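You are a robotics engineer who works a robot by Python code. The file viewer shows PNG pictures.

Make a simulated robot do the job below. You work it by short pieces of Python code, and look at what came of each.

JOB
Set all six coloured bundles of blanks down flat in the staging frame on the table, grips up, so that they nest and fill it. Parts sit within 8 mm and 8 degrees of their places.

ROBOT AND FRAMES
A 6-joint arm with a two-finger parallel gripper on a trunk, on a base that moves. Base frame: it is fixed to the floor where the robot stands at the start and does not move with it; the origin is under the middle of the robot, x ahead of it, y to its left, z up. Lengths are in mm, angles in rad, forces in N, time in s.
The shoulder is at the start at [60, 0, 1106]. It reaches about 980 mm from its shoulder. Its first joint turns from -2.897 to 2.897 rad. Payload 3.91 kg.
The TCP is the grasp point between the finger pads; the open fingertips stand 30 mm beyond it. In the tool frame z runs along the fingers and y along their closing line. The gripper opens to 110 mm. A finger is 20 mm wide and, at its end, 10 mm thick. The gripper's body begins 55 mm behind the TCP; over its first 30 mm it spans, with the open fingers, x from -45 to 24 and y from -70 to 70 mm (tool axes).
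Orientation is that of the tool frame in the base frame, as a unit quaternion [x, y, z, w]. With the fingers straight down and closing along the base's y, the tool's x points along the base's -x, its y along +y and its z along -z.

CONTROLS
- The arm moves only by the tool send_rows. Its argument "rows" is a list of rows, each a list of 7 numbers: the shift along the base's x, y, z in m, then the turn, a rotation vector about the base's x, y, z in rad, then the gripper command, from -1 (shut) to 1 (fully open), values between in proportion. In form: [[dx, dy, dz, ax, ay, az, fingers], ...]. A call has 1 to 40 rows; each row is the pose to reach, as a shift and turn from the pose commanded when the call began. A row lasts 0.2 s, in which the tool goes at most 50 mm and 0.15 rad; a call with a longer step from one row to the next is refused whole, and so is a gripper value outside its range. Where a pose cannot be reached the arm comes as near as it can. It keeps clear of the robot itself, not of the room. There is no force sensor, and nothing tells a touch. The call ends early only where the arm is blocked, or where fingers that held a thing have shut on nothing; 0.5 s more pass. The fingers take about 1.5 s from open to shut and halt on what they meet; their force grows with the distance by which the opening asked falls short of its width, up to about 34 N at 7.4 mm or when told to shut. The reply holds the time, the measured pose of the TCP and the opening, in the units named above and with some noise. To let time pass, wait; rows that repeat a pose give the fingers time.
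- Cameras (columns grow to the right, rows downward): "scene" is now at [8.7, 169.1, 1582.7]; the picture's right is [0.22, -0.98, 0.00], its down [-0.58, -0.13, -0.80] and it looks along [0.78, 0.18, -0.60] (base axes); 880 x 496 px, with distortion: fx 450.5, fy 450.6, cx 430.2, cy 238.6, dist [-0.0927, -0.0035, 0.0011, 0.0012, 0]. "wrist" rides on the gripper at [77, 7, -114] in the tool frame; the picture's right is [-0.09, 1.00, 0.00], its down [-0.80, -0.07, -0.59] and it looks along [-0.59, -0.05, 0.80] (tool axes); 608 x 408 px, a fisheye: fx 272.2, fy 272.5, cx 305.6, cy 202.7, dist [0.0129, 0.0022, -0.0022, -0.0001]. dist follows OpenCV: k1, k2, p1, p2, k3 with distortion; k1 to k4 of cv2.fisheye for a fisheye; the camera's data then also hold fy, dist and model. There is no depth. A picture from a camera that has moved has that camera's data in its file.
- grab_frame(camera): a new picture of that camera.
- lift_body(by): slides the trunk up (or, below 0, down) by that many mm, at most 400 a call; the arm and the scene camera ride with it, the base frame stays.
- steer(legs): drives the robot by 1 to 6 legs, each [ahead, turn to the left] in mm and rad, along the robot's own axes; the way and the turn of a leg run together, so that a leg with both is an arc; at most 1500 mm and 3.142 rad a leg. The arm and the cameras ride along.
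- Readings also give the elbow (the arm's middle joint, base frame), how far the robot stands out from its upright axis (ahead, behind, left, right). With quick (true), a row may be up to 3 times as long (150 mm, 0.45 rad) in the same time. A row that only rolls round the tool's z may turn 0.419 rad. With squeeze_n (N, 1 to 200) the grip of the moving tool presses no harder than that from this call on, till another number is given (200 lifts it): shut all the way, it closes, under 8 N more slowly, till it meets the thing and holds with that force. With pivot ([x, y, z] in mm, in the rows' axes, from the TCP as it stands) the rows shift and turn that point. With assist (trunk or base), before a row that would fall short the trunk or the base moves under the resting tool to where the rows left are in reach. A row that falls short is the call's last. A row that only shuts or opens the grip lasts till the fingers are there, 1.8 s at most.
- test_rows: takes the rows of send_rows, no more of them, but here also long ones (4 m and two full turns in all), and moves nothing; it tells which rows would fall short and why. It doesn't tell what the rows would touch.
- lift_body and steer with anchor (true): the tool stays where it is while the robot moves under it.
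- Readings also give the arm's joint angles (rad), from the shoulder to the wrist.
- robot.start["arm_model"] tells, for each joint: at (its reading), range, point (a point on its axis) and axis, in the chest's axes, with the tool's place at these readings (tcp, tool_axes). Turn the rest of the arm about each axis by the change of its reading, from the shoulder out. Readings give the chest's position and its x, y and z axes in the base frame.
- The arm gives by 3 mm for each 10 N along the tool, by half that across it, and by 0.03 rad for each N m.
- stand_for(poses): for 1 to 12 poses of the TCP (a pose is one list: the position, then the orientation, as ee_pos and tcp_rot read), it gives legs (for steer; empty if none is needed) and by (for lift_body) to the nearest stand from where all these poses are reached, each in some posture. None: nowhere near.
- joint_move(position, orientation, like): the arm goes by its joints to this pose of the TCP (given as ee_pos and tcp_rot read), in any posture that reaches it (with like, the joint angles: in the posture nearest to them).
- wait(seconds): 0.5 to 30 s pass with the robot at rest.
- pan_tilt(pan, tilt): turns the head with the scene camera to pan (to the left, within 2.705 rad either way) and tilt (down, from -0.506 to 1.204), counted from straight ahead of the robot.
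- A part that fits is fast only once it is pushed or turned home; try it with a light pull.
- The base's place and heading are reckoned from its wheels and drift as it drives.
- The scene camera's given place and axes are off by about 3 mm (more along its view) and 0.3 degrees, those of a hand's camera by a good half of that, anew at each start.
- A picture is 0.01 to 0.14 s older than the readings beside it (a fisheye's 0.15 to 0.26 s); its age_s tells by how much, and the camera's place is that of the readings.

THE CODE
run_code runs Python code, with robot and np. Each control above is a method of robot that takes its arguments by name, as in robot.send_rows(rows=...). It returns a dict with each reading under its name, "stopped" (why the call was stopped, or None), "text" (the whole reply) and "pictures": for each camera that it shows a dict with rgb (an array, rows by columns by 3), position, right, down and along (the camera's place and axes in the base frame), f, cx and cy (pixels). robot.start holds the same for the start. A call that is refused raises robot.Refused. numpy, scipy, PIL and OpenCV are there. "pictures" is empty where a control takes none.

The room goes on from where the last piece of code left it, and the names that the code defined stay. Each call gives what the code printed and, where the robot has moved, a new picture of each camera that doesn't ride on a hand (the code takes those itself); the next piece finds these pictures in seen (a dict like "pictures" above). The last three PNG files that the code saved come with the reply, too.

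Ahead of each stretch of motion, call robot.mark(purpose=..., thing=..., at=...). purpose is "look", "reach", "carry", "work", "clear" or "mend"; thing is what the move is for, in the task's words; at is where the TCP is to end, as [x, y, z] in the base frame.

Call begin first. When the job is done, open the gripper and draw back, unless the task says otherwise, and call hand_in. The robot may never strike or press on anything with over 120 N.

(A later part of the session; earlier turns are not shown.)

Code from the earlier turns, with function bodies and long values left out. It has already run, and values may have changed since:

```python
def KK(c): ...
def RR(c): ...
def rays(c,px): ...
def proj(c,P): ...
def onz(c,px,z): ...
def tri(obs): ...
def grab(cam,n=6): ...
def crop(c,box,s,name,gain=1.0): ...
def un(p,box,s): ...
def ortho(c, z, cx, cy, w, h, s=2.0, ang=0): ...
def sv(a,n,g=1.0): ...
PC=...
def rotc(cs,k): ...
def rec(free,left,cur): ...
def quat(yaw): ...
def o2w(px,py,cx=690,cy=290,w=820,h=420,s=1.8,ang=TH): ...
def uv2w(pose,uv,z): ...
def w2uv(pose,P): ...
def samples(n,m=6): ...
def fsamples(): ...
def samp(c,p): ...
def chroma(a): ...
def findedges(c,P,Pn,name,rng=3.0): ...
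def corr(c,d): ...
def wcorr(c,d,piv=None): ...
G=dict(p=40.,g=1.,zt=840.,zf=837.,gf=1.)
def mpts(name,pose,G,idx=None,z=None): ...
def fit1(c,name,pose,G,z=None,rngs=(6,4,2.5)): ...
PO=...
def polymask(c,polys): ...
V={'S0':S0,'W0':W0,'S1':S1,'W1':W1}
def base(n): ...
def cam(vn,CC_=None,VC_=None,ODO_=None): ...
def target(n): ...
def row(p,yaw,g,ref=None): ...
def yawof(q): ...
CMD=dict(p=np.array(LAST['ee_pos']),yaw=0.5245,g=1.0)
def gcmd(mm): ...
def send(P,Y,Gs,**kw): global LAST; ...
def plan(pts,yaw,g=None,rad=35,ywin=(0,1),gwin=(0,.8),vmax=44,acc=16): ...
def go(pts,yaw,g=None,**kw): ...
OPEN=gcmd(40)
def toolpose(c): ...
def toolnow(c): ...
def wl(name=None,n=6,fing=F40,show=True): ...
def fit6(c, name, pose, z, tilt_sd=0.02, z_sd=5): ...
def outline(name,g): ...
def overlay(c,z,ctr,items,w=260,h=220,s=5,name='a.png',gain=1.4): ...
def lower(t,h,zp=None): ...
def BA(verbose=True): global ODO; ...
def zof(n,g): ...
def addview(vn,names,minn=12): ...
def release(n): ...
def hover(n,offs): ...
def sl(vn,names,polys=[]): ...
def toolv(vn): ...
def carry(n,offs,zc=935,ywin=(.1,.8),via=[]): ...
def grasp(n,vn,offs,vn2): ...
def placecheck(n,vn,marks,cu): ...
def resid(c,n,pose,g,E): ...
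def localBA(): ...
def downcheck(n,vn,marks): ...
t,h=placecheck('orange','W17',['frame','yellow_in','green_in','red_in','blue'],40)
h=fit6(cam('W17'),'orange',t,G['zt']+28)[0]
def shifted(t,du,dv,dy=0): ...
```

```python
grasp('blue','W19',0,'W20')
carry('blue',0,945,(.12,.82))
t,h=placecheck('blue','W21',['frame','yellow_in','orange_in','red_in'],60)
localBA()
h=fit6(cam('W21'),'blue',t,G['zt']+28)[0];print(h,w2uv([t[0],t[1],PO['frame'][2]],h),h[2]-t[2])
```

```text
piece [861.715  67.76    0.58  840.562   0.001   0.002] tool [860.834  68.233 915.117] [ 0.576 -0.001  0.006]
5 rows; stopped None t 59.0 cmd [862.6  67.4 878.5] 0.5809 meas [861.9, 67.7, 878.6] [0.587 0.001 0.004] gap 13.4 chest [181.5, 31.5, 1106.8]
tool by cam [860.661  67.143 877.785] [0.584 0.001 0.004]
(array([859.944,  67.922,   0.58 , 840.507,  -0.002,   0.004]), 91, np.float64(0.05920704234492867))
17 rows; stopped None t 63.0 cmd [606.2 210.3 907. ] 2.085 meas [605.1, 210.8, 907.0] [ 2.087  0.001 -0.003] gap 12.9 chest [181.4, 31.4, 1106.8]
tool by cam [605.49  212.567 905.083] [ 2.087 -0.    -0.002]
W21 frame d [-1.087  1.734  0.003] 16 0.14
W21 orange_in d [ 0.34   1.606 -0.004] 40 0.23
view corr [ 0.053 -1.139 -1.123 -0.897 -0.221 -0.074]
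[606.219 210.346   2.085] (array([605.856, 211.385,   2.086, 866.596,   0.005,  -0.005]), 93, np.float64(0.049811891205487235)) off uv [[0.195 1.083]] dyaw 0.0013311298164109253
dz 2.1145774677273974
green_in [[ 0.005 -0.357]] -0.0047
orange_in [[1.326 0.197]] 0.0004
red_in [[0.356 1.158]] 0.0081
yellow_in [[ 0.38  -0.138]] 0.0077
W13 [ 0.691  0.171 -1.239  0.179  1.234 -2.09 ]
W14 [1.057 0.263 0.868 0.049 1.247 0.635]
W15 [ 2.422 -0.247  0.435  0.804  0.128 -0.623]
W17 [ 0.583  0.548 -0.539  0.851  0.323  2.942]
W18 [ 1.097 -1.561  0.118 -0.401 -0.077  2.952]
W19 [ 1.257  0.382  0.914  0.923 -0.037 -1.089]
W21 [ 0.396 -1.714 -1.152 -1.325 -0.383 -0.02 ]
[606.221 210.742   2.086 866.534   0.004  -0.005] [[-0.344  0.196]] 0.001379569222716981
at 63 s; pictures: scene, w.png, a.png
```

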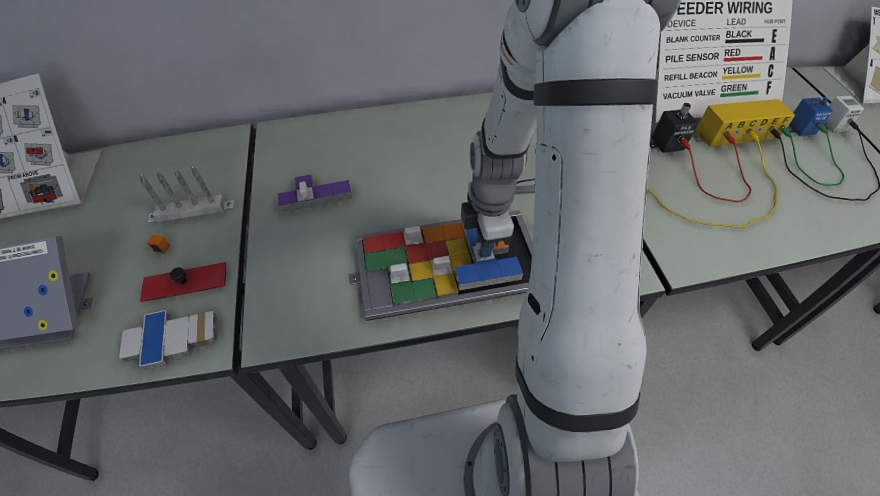

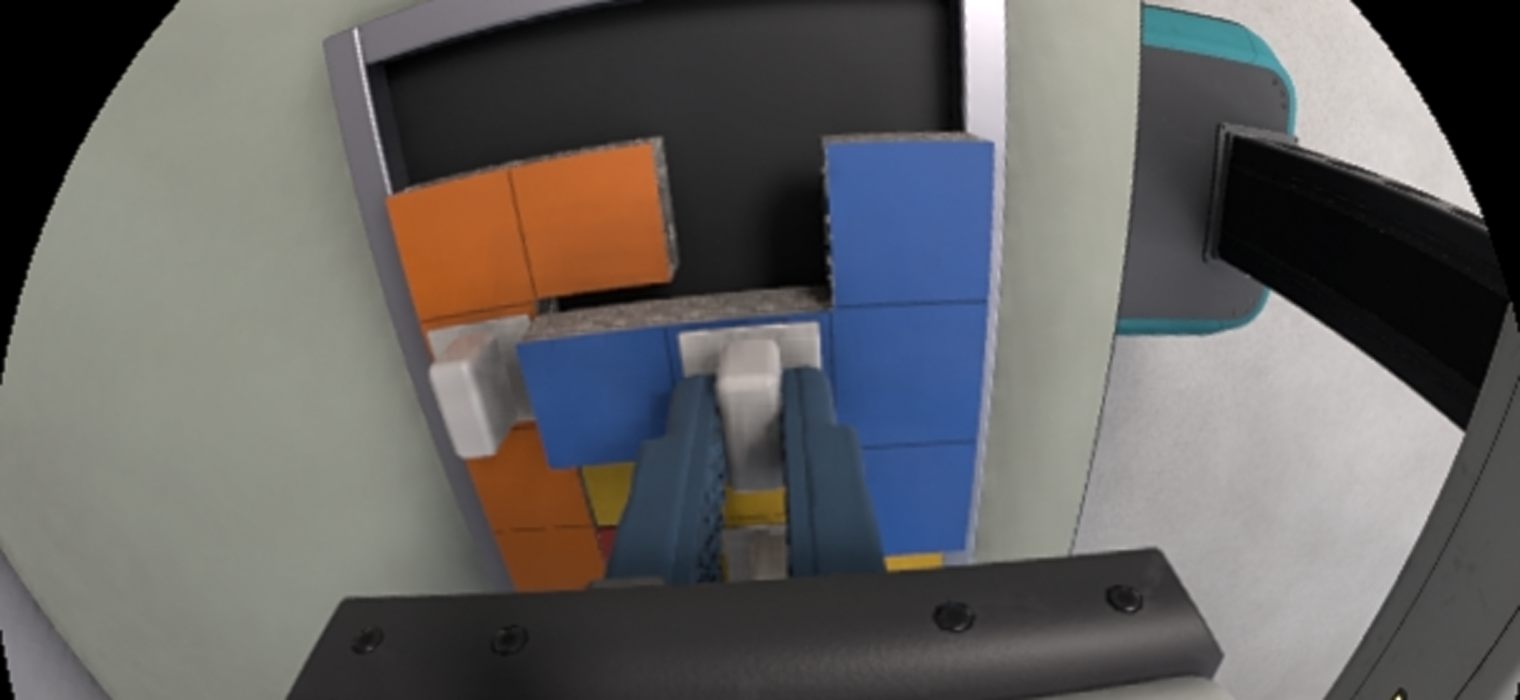

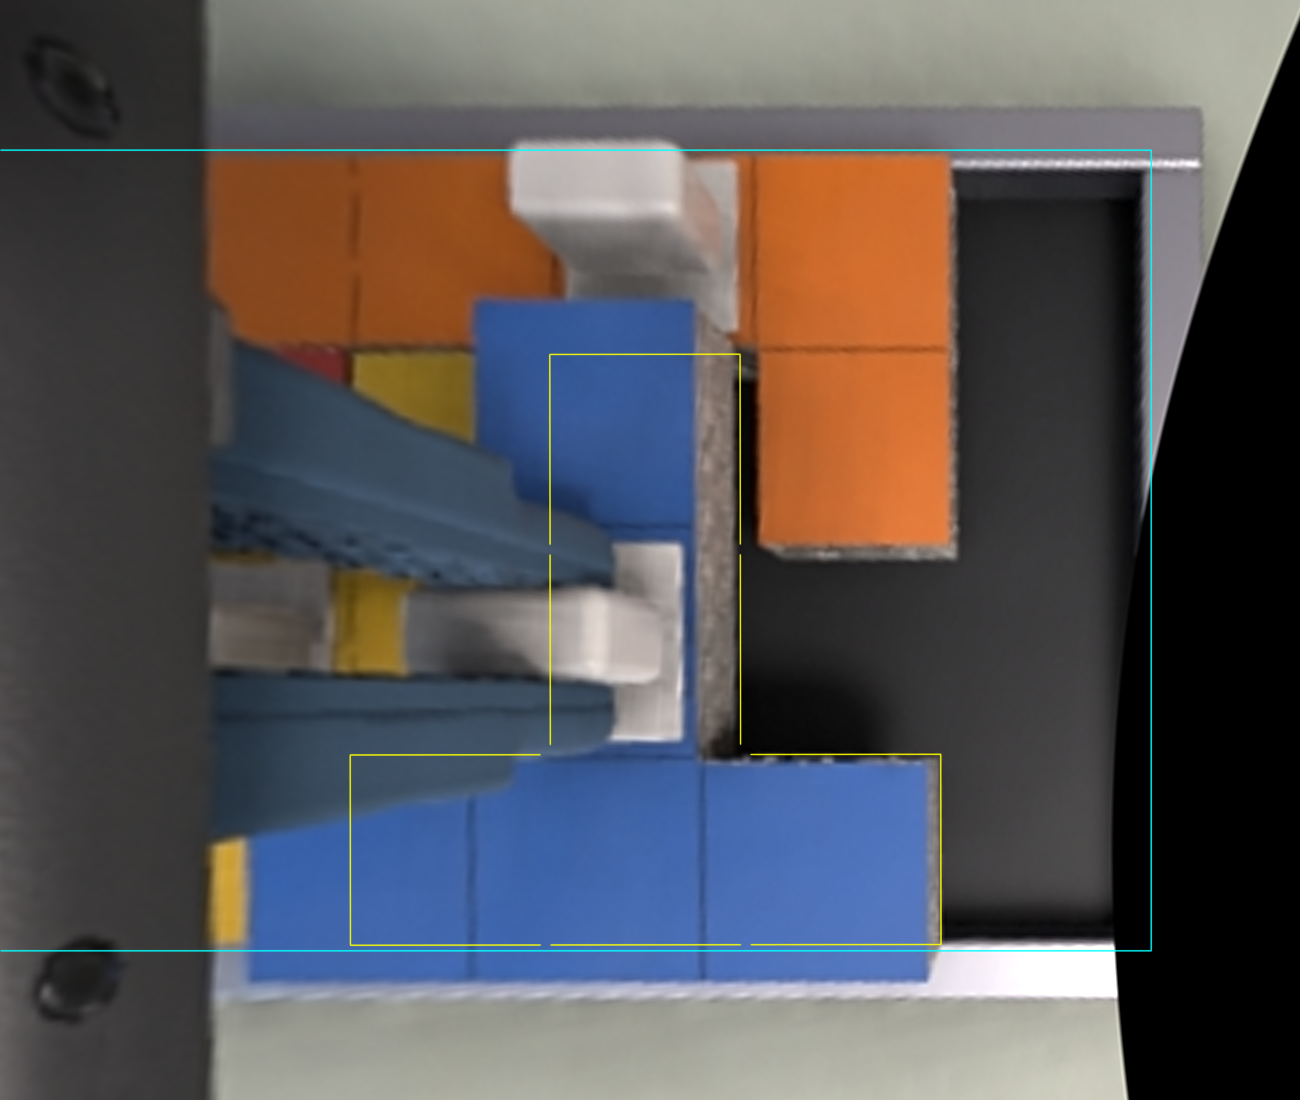

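```python
lower(shifted(t,.5,0.05,.001),h,zp=h[3]-26.5)
downcheck('blue','W22',['frame','yellow_in','orange_in'])
```

```text
6 rows; stopped None t 64.6 cmd [606.5 209.5 880.5] 2.0846 meas [605.1, 210.5, 880.8] [ 2.087  0.002 -0.001] gap 12.9 chest [181.2, 31.3, 1106.9]
tool by cam [604.128 210.426 881.341] [2.086 0.    0.001]
W22 frame d [-3.228  0.398  0.003] 16 0.15
W22 orange_in d [-1.4    1.611 -0.01 ] 34 0.51
view corr [ 2.011 -0.798 -2.094 -1.122 -1.112 -0.39 ]
(array([606.641, 209.445,   2.087, 843.586,   0.01 ,  -0.026]), 80, np.float64(0.07272688944044992)) off [[ 0.992 -0.076]] dyaw 0.0023312715211076807 dz 3.2800241645011283
at 65 s; pictures: scene, w.png
```

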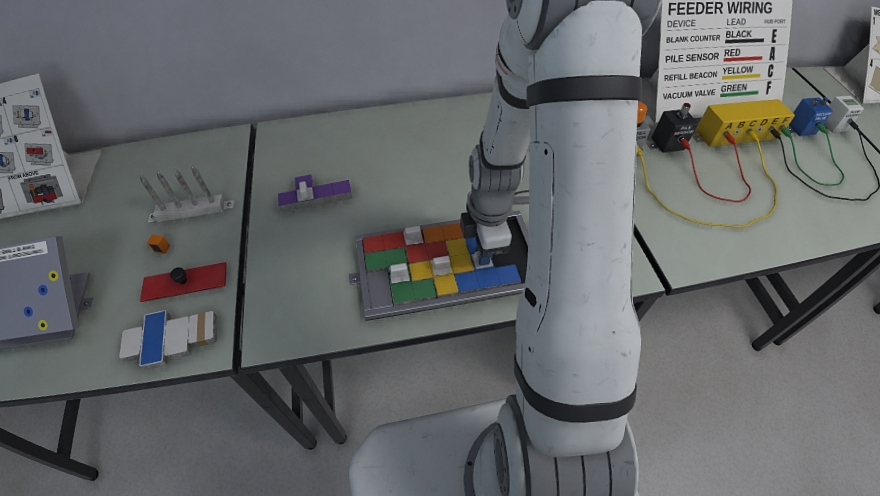

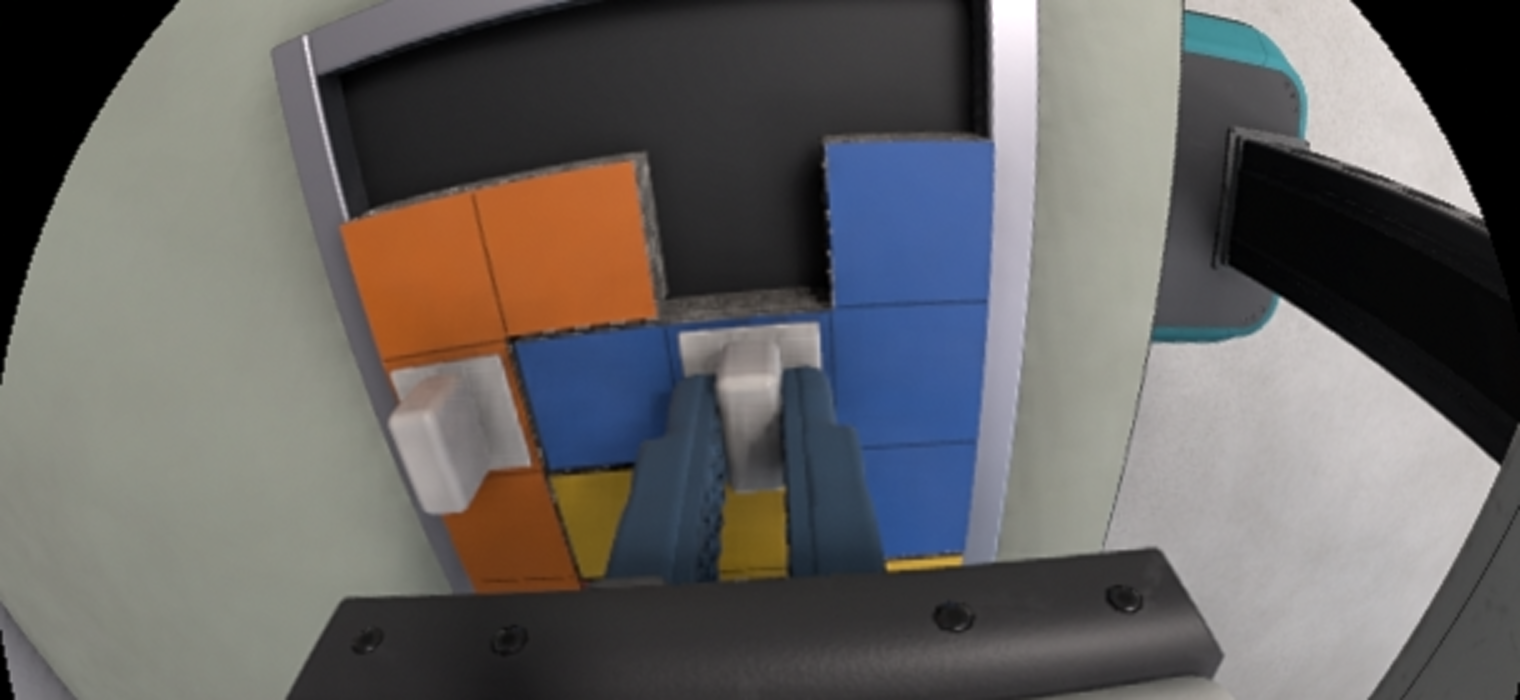

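```python
release('blue');hover('purple',0)
wl('W23');addview('W23',['purple'])
print(fit6(cam('W23'),'purple',PO['purple'],G['zt']),toolv('W23'))
```

```text
5 rows; stopped None t 66.3 cmd [606.5 209.5 925. ] 2.0846 meas [606.0, 211.5, 926.6] [ 2.087  0.002 -0.001] gap 40.1 chest [181.4, 31.5, 1106.8]
16 rows; stopped None t 70.0 cmd [656.4 618.6 914. ] 0.5773 meas [654.8, 619.8, 913.3] [ 0.574 -0.002 -0.001] gap 40.1 chest [181.5, 31.6, 1106.8]
tool by cam [654.599 618.658 912.428] [ 0.574 -0.002 -0.001]
W23 purple d [-0.663 -1.012  0.   ] 56 0.17
view corr [ 0.225  0.715  0.998  0.338 -0.519  0.08 ]
(array([656.386, 618.581,   0.578, 840.383,   0.   ,   0.002]), 112, np.float64(0.06009265684156155)) (array([654.882, 619.417, 913.473]), array([ 0.574, -0.003, -0.001]))
at 70 s; pictures: scene, w.png
```

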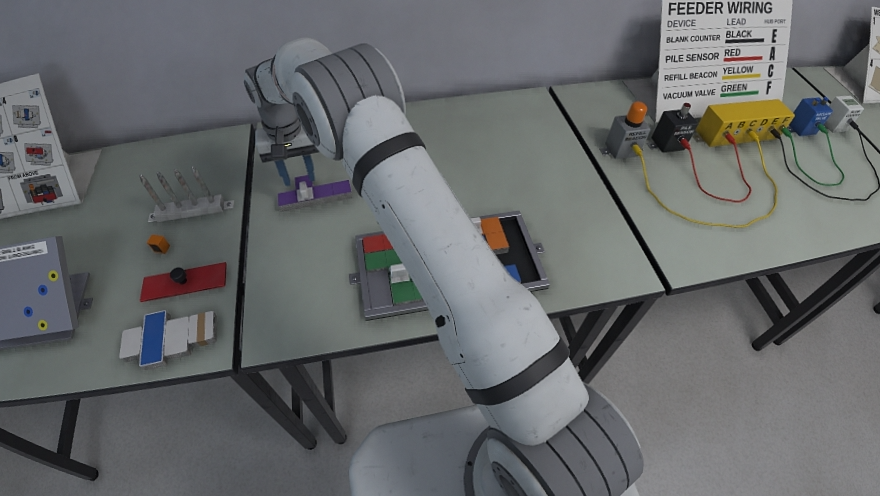

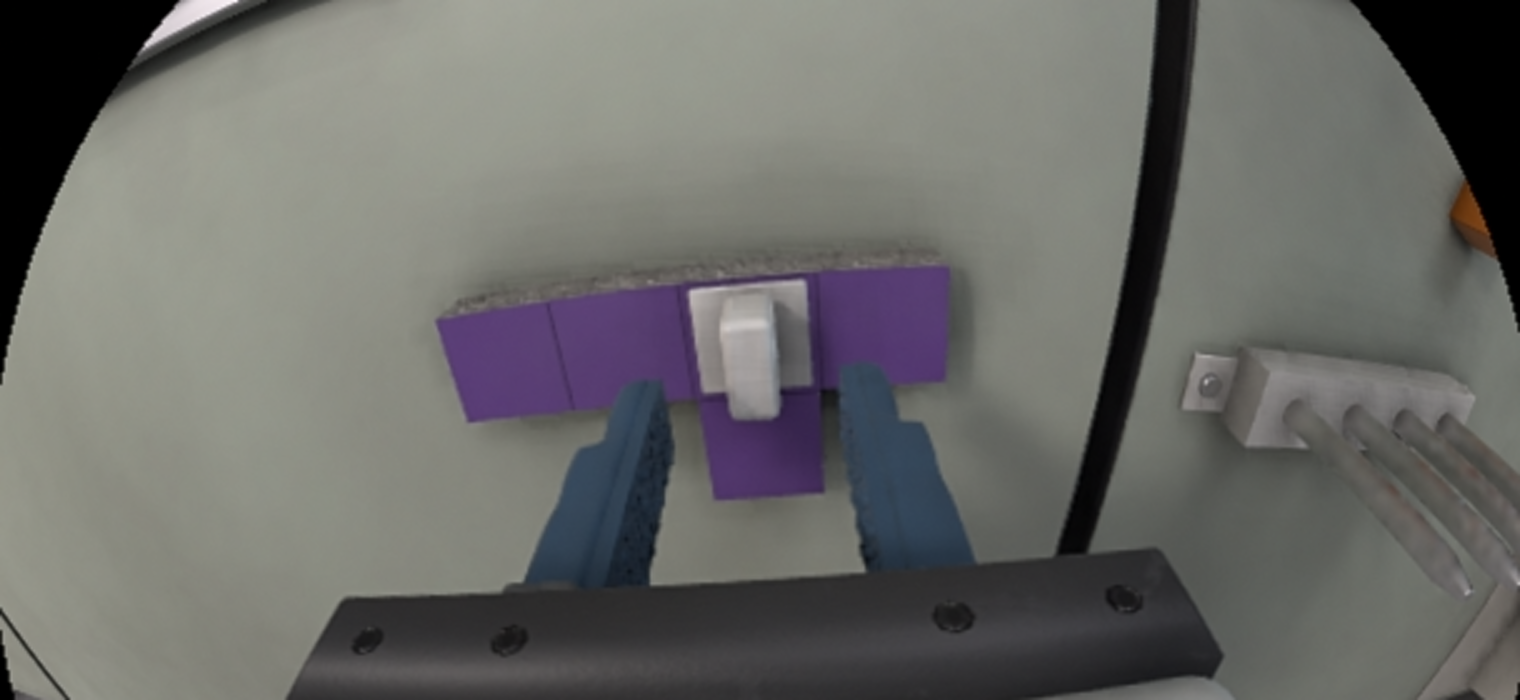

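```python
grasp('purple','W23',0,'W24')
carry('purple',0,952,(.12,.82))
t,h=placecheck('purple','W25',['frame','blue_in','orange_in'],80)
localBA()
h=fit6(cam('W25'),'purple',t,G['zt']+28)[0];print(h,w2uv([t[0],t[1],PO['frame'][2]],h),h[2]-t[2])
overlay(cam('W25'),G['zf'],uv2w(PO['frame'],[110,0],0)[0],[('purple',h)],w=180,name='b.png')
```

```text
piece [656.386 618.581   0.578 840.383   0.      0.002] tool [654.882 619.417 913.473] [ 0.574 -0.003 -0.001]
5 rows; stopped None t 71.8 cmd [657.9 617.8 878.5] 0.5773 meas [655.1, 619.5, 878.5] [ 0.576 -0.002 -0.001] gap 13.3 chest [181.5, 31.5, 1106.8]
tool by cam [655.291 617.676 878.398] [ 0.573 -0.002 -0.001]
(array([655.13 , 618.143,   0.576, 841.346,  -0.002,   0.003]), 90, np.float64(0.047781759261912374))
19 rows; stopped None t 76.0 cmd [645.6 140.6 907. ] 2.085 meas [642.7, 142.2, 907.9] [ 2.087  0.002 -0.001] gap 12.9 chest [181.7, 31.5, 1106.8]
tool by cam [644.305 140.625 907.353] [ 2.085 -0.    -0.   ]
W25 frame d [-0.068 -0.018  0.002] 25 0.11
view corr [-0.005  0.009  0.002 -0.038  0.078 -0.922]
[645.6   140.63    2.085] (array([644.234, 140.812,   2.084, 870.073,   0.001,  -0.003]), 82, np.float64(0.06301773764422687)) off uv [[-1.099  0.83 ]] dyaw -0.0007093665838282526
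dz 2.1750981944389016
green_in [[-0.002 -0.352]] -0.0045
orange_in [[1.427 0.194]] 0.0003
red_in [[0.342 1.15 ]] 0.0082
yellow_in [[ 0.374 -0.124]] 0.0078
W13 [ 0.703  0.184 -1.202  0.214  1.3   -1.994]
W14 [1.068 0.28  0.922 0.063 1.27  0.733]
W15 [ 2.411 -0.234  0.458  0.708  0.111 -0.6  ]
W17 [ 0.585  0.556 -0.488  0.903  0.326  3.051]
W18 [ 1.1   -1.553  0.175 -0.33  -0.081  3.067]
W19 [ 1.24   0.402  0.9    0.843 -0.125 -1.114]
W21 [ 0.429 -1.794 -1.129 -1.264 -0.409 -0.176]
W22 [ 2.042 -0.879 -2.07  -1.051 -1.145 -0.542]
[644.234 140.812   2.084 870.073   0.001  -0.003] [[-0.83  -1.099]] -0.0007093665838282526
at 76 s; pictures: scene, w.png, a.png, b.png
```

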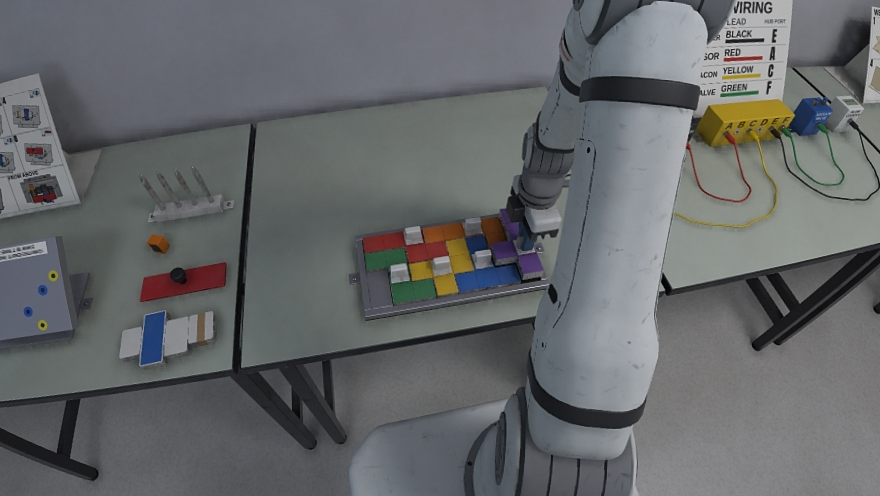

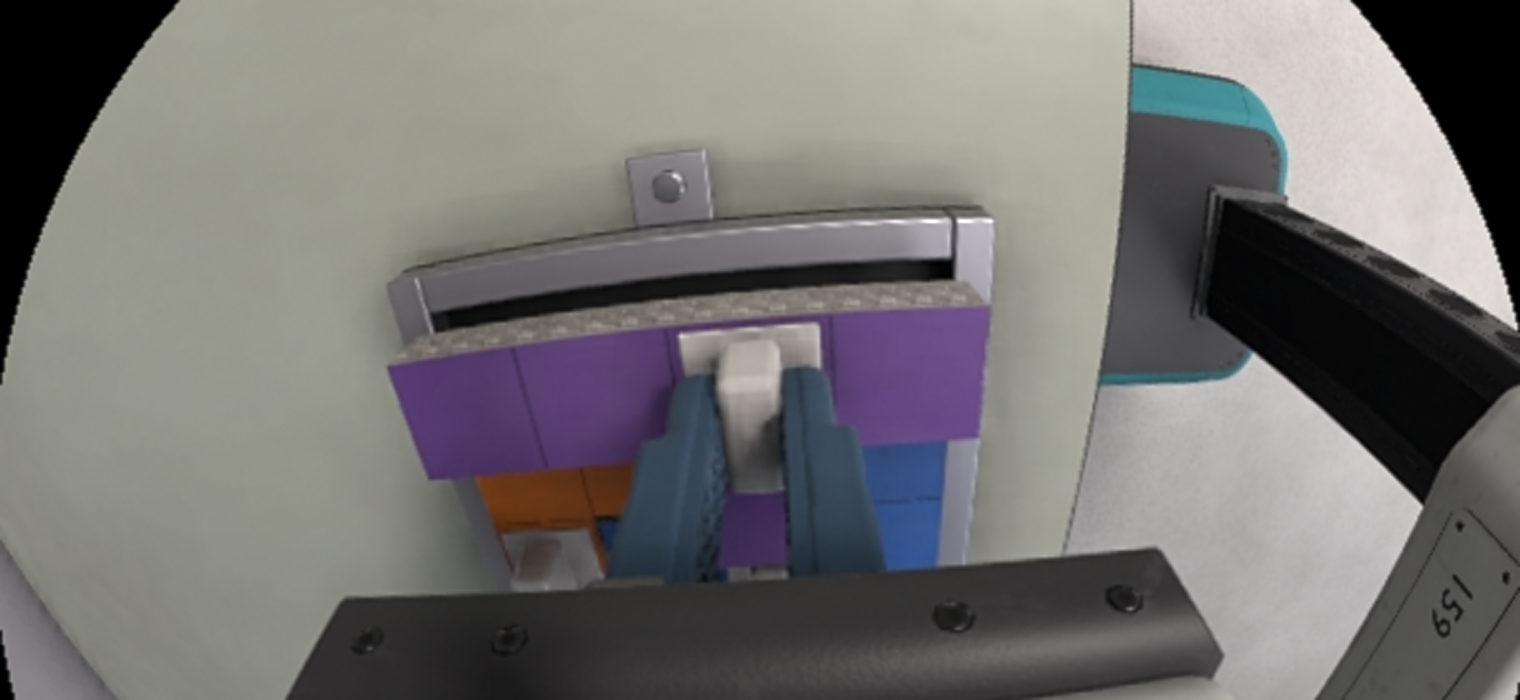

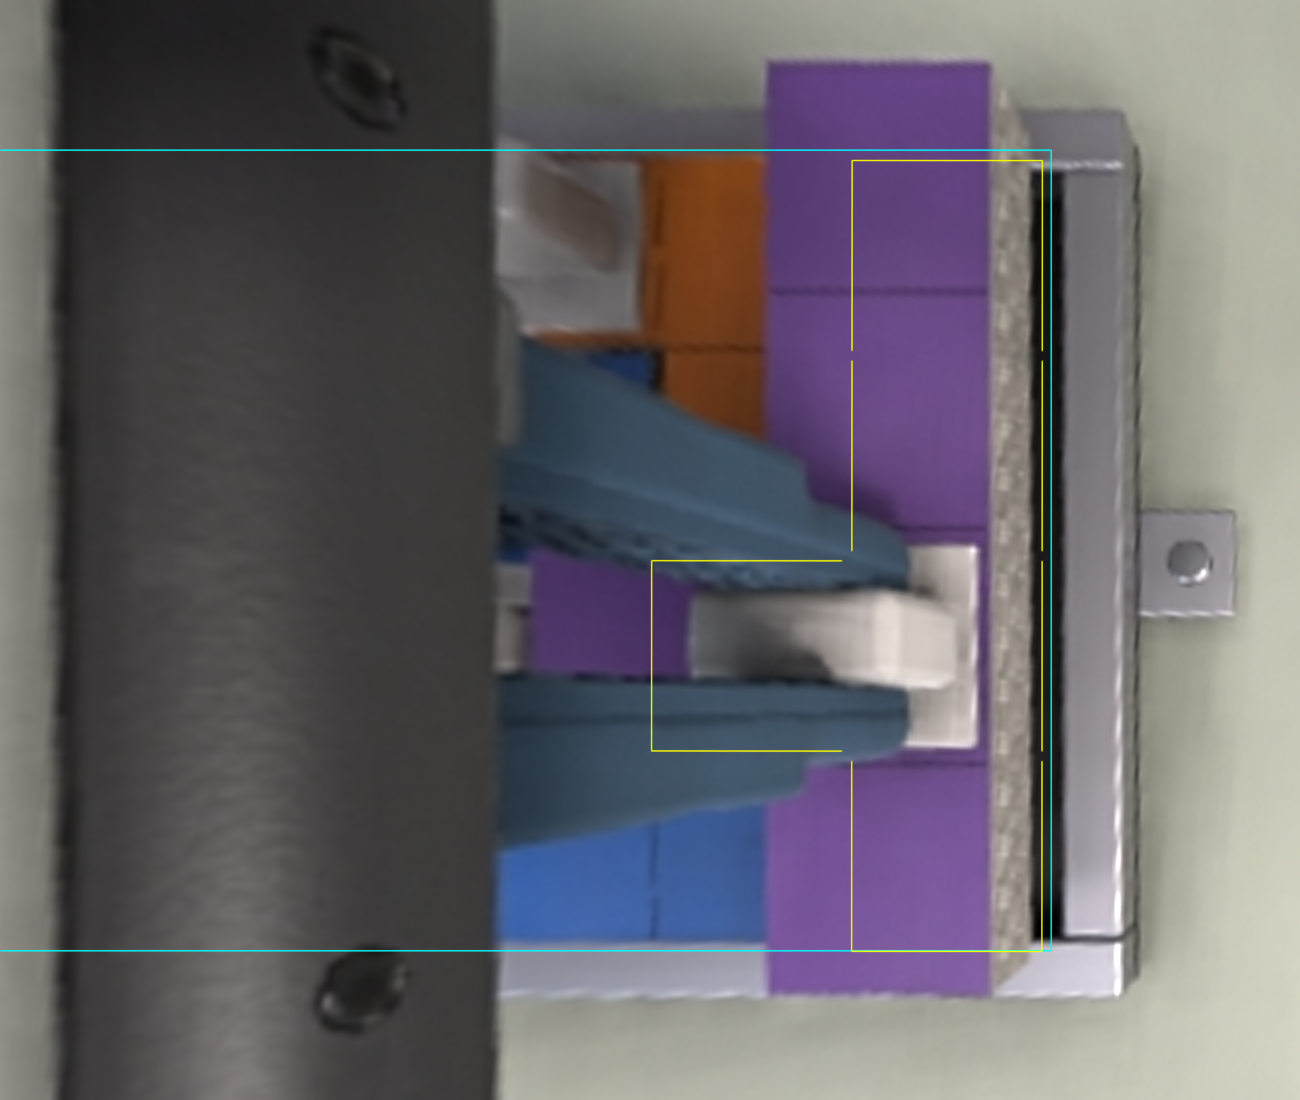

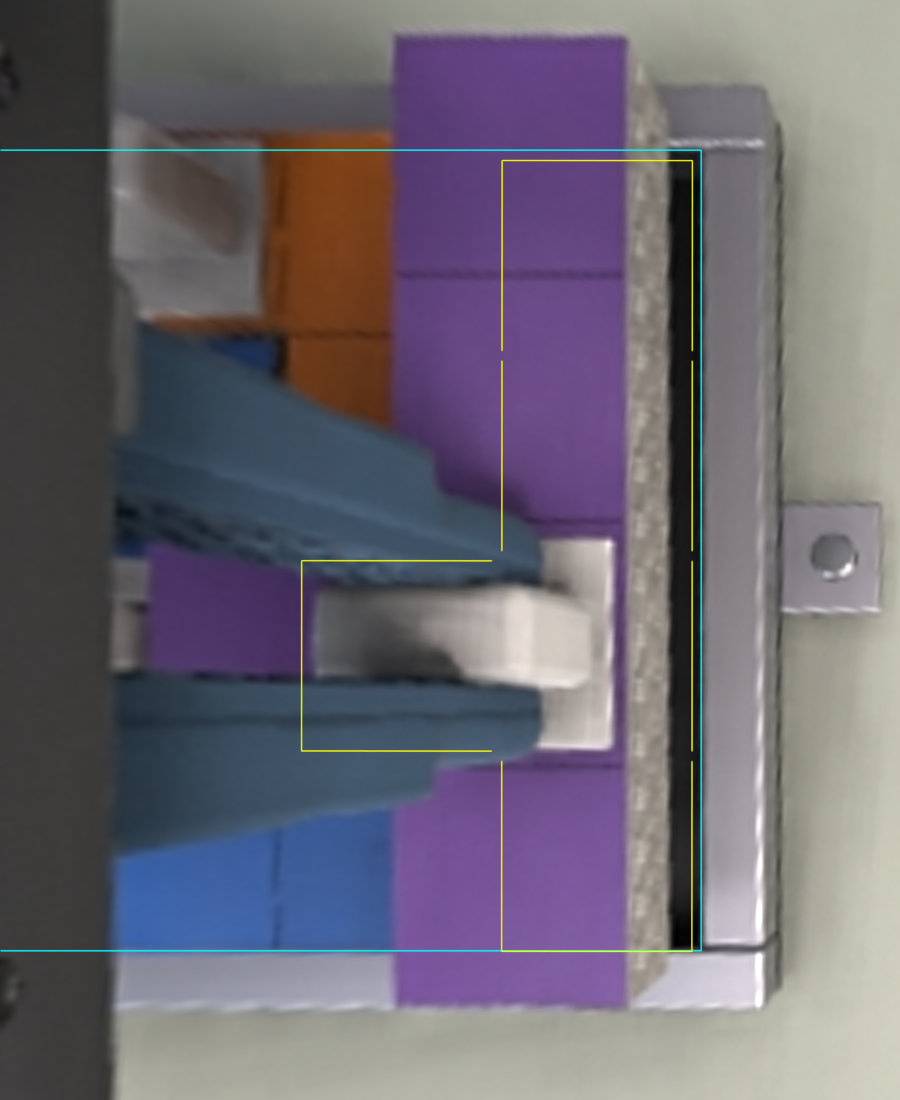

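```python
lower(shifted(t,.25,0.3,.0),h,zp=h[3]-27.3)
downcheck('purple','W26',['frame','blue_in','orange_in'])
```

```text
6 rows; stopped None t 77.3 cmd [647.3 140.4 879.7] 2.0857 meas [644.7, 140.9, 881.7] [ 2.087  0.001 -0.003] gap 12.9 chest [181.2, 31.3, 1106.9]
tool by cam [645.276 139.341 881.57 ] [ 2.085 -0.    -0.   ]
W26 blue_in d [-2.877  0.109 -0.002] 11 0.04
W26 orange_in d [-1.48  -0.359  0.001] 16 0.03
view corr [ 1.955  1.001 -1.09   0.594 -1.953  3.714]
(array([646.681, 140.506,   2.084, 842.495,   0.021,  -0.012]), 83, np.float64(0.08093920515012122)) off [[0.64 0.88]] dyaw -0.0012053461049190695 dz 2.1888627191269734
at 77 s; pictures: scene, w.png
```

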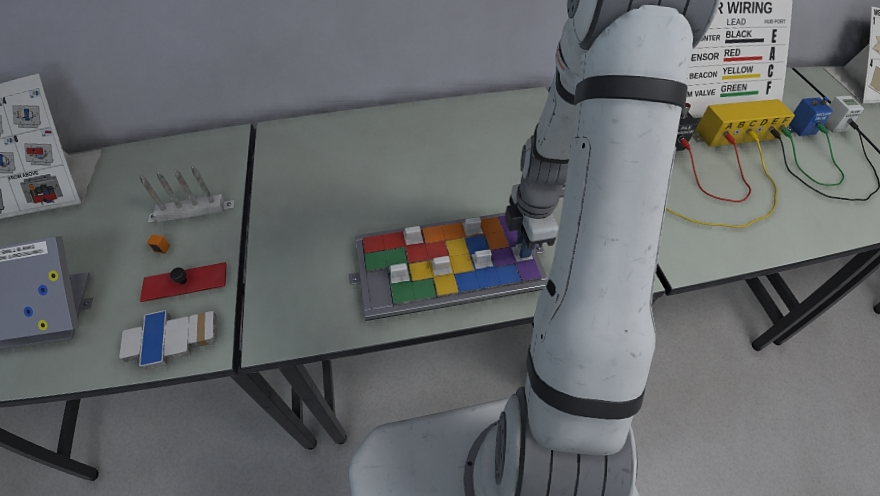

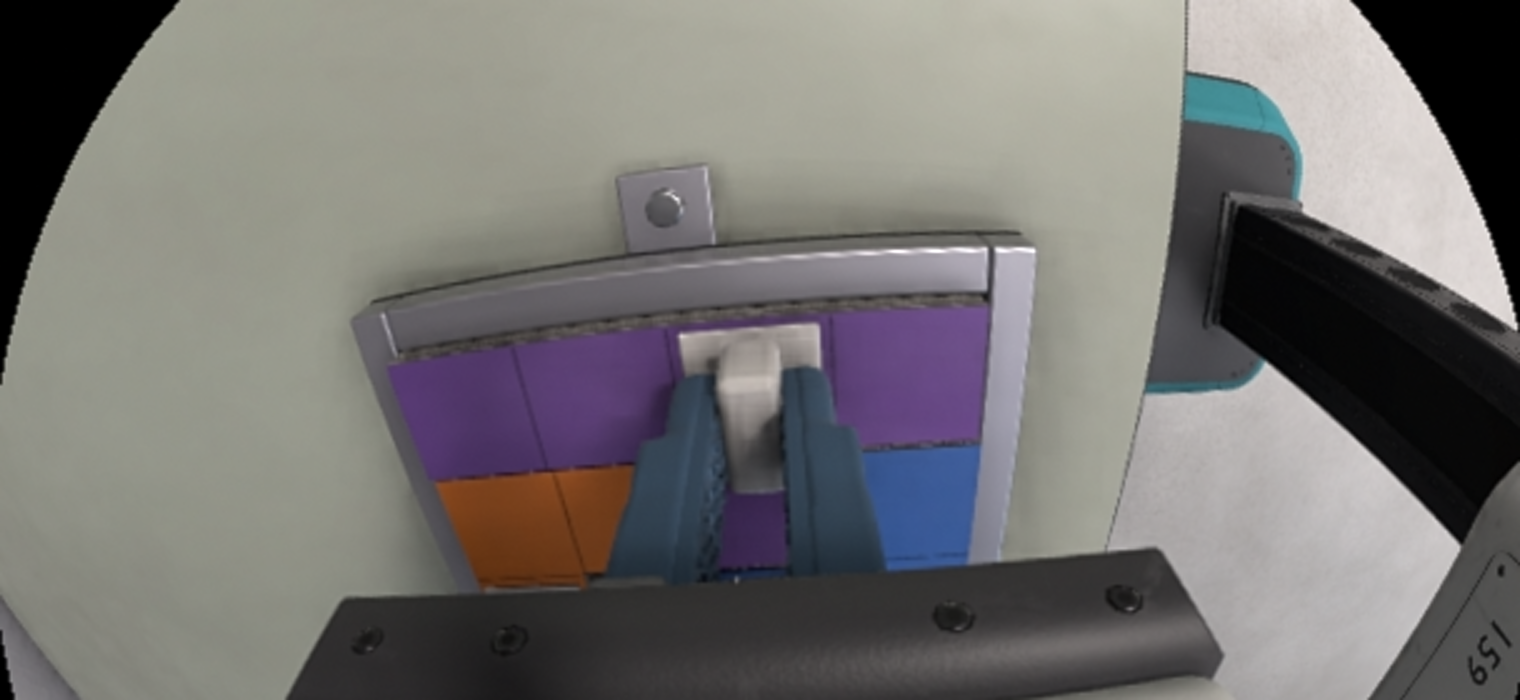

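```python
p=CMD['p'].copy();end=[665,105,1060]
robot.mark(purpose='clear',thing='purple bundle of blanks',at=end)
P,Y,Gs=plan([[p[0],p[1],960],end],CMD['yaw'],acc=14)
Gs=OPEN+(1-OPEN)*np.clip((P[:,2]-915)/120,0,1)
send([p]+list(P),[CMD['yaw']]*(len(P)+1),[OPEN]+list(Gs))
c=wl('W27',fing=[[(132,240),(168,180),(195,153),(215,153),(222,185),(196,240)],[(388,138),(414,138),(445,168),(478,222),(412,228),(387,172)]])
sl('S4',[n+'_in' for n in PC]);addview('W27',[n+'_in' for n in PC])
for vn in('S4','W27'):
    for n in PC:
        t=target(n)
        try:
            h=fit6(cam(vn),n,t,G['zt']+2,tilt_sd=.1);print(vn,n,w2uv([t[0],t[1],PO['frame'][2]],h[0]),'deg',round(np.degrees(h[0][2]-t[2]),2),'dz',round(h[0][3]-G['zt'],1),'tilt',h[0][4:],h[1])
        except Exception as e: print(vn,n,'not seen')
crop(V['S4'],(335,195,575,335),6,'a.png',1.4)
```

```text
9 rows; stopped None t 79.9 cmd [ 665.  105. 1060.] 2.0857 meas [664.2, 106.5, 1061.7] [2.085 0.    0.004] gap 109.9 chest [181.3, 31.4, 1106.8]
tool by cam [ 664.18   104.895 1060.473] [ 2.084 -0.003  0.003]
S4 orange_in d [ 0.378  0.078 -0.003] 48 0.09
S4 purple_in d [0.988 0.334 0.007] 54 0.2
S4 red_in d [-0.124  1.157  0.009] 42 0.13
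S4 yellow_in d [ 0.065 -0.199 -0.008] 52 0.15
S4 blue_in d [-0.585  1.371 -0.007] 60 0.14
S4 green_in d [ 0.156  0.172 -0.009] 60 0.29
view corr [ 0.99   0.254 -0.915  0.455  0.658 -1.401]
W27 orange_in d [ 1.308  2.182 -0.006] 41 0.23
W27 purple_in d [1.468 2.053 0.007] 51 0.33
W27 yellow_in d [-1.037  1.974 -0.008] 28 0.09
W27 blue_in d [-0.382  2.31  -0.02 ] 60 0.54
view corr [-0.615  0.7   -4.396 -2.199  0.335  0.474]
S4 orange [[2.444 2.27 ]] deg -0.96 dz -0.6 tilt [-0.013 -0.019] 96
S4 purple [[ 0.031 -0.023]] deg 0.28 dz 4.1 tilt [0.013 0.005] 108
S4 red [[-0.065  2.864]] deg 0.44 dz 0.6 tilt [-0.012 -0.015] 84
S4 yellow [[ 0.473 -2.263]] deg -0.26 dz 4.4 tilt [-0.018  0.033] 104
S4 blue [[-1.214 -1.675]] deg -0.01 dz 4.4 tilt [0.01  0.018] 120
S4 green [[-0.077  0.43 ]] deg -0.2 dz 1.8 tilt [ 0.011 -0.024] 120
W27 orange [[ 2.831 -1.337]] deg 1.03 dz 7.8 tilt [0.024 0.066] 79
W27 purple [[1.462 1.666]] deg 0.72 dz 5.4 tilt [0.019 0.06 ] 102
W27 red [[263.616   1.951]] deg 0.92 dz 2.0 tilt [-0. -0.] 1
W27 yellow [[ 0.776 -0.474]] deg -0.36 dz -0.4 tilt [-0.041 -0.018] 54
W27 blue [[ 0.378 -0.107]] deg -0.23 dz 3.4 tilt [ 0.007 -0.011] 120
numpy/_core/fromnumeric.py:3860: RuntimeWarning: Mean of empty slice.
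  return _methods._mean(a, axis=axis, dtype=dtype,
numpy/_core/_methods.py:144: RuntimeWarning: invalid value encountered in scalar divide
  ret = ret.dtype.type(ret / rcount)
W27 green [[0. 0.]] deg 0.0 dz 2.0 tilt [0. 0.] 0
at 80 s; pictures: scene, w.png, a.png
```

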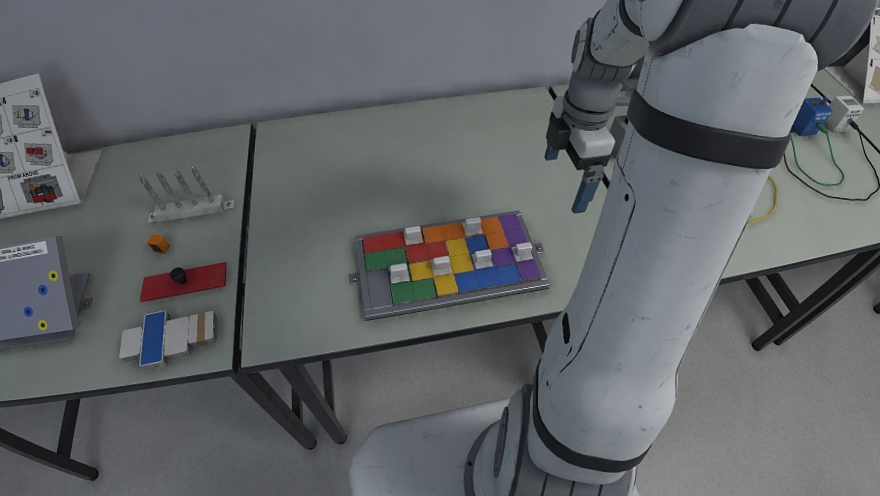

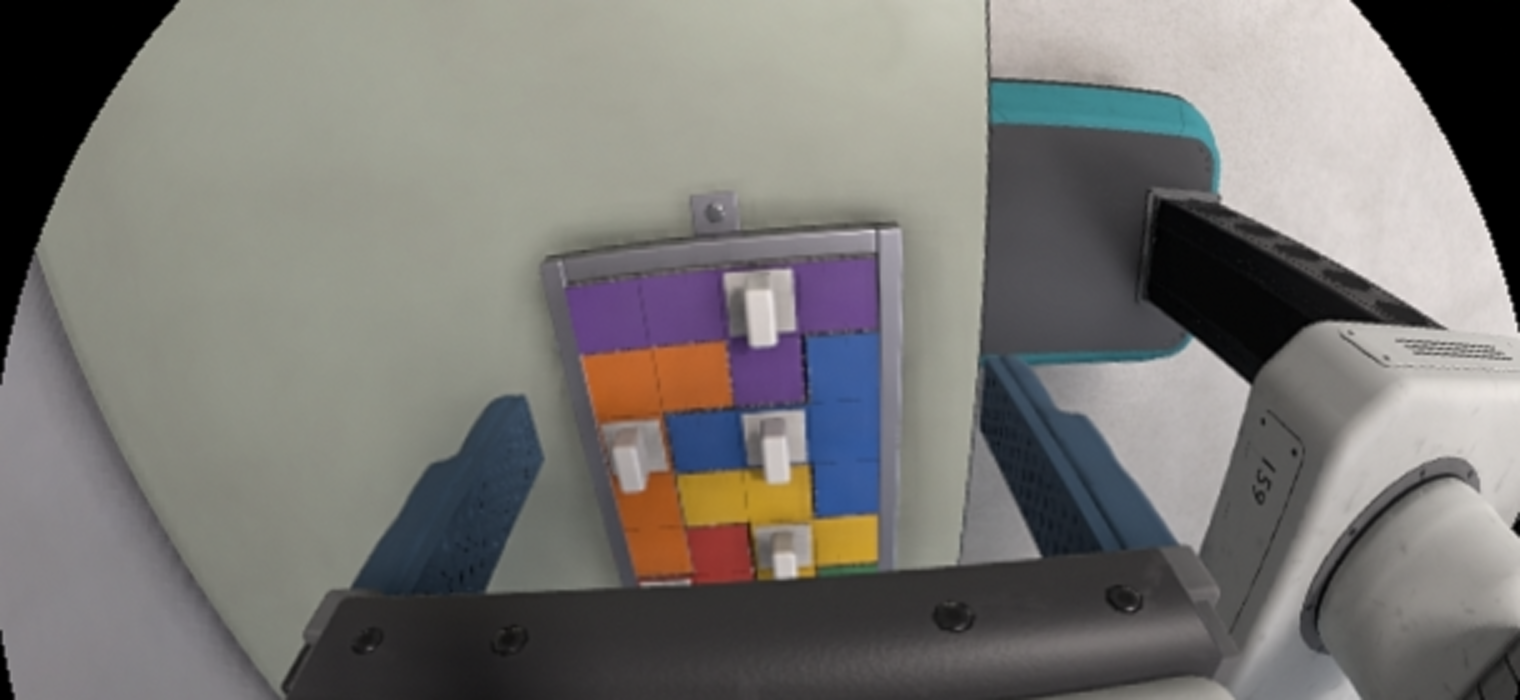

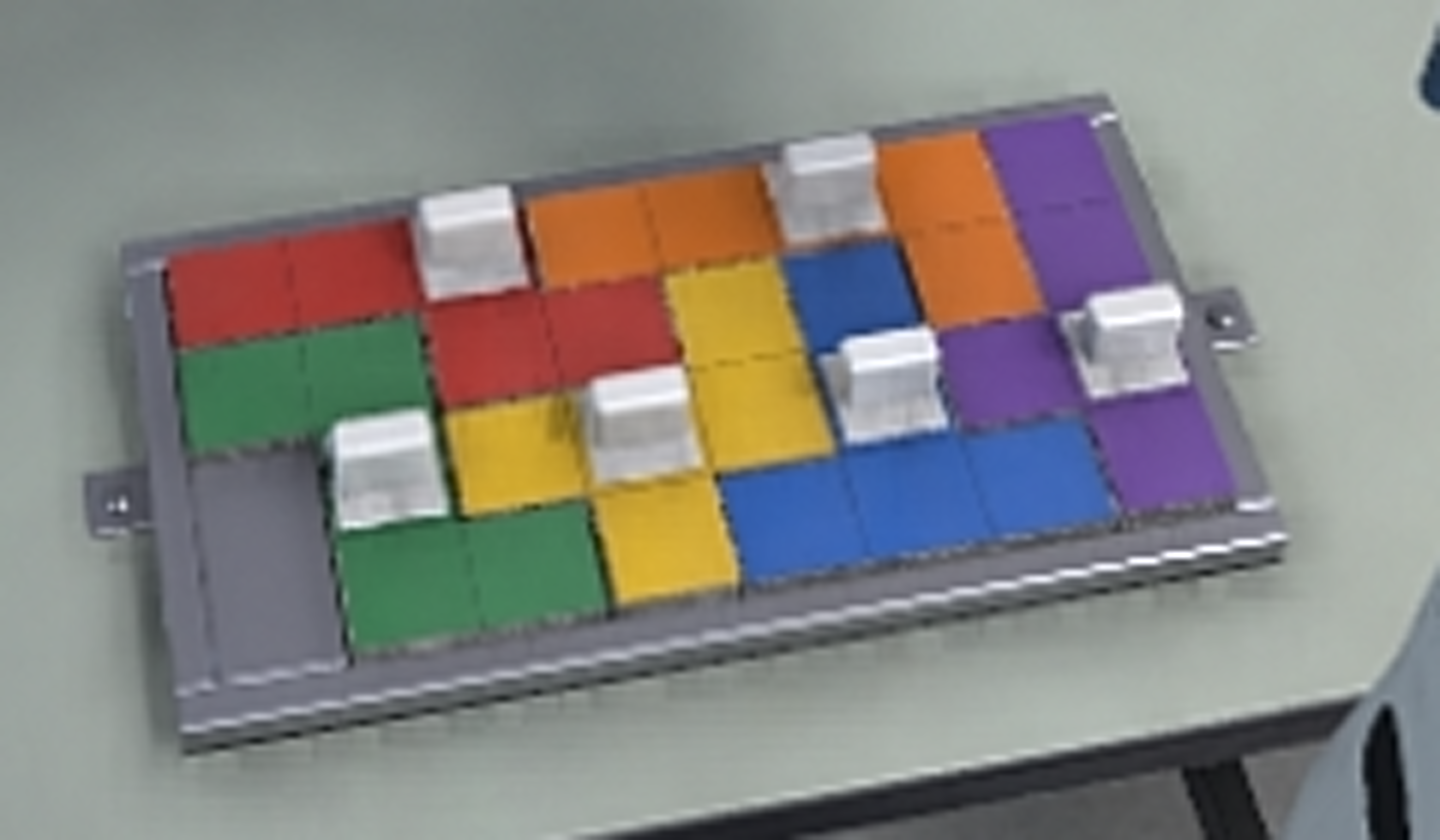

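Request:
hand_in()

```text
Handed in.
```

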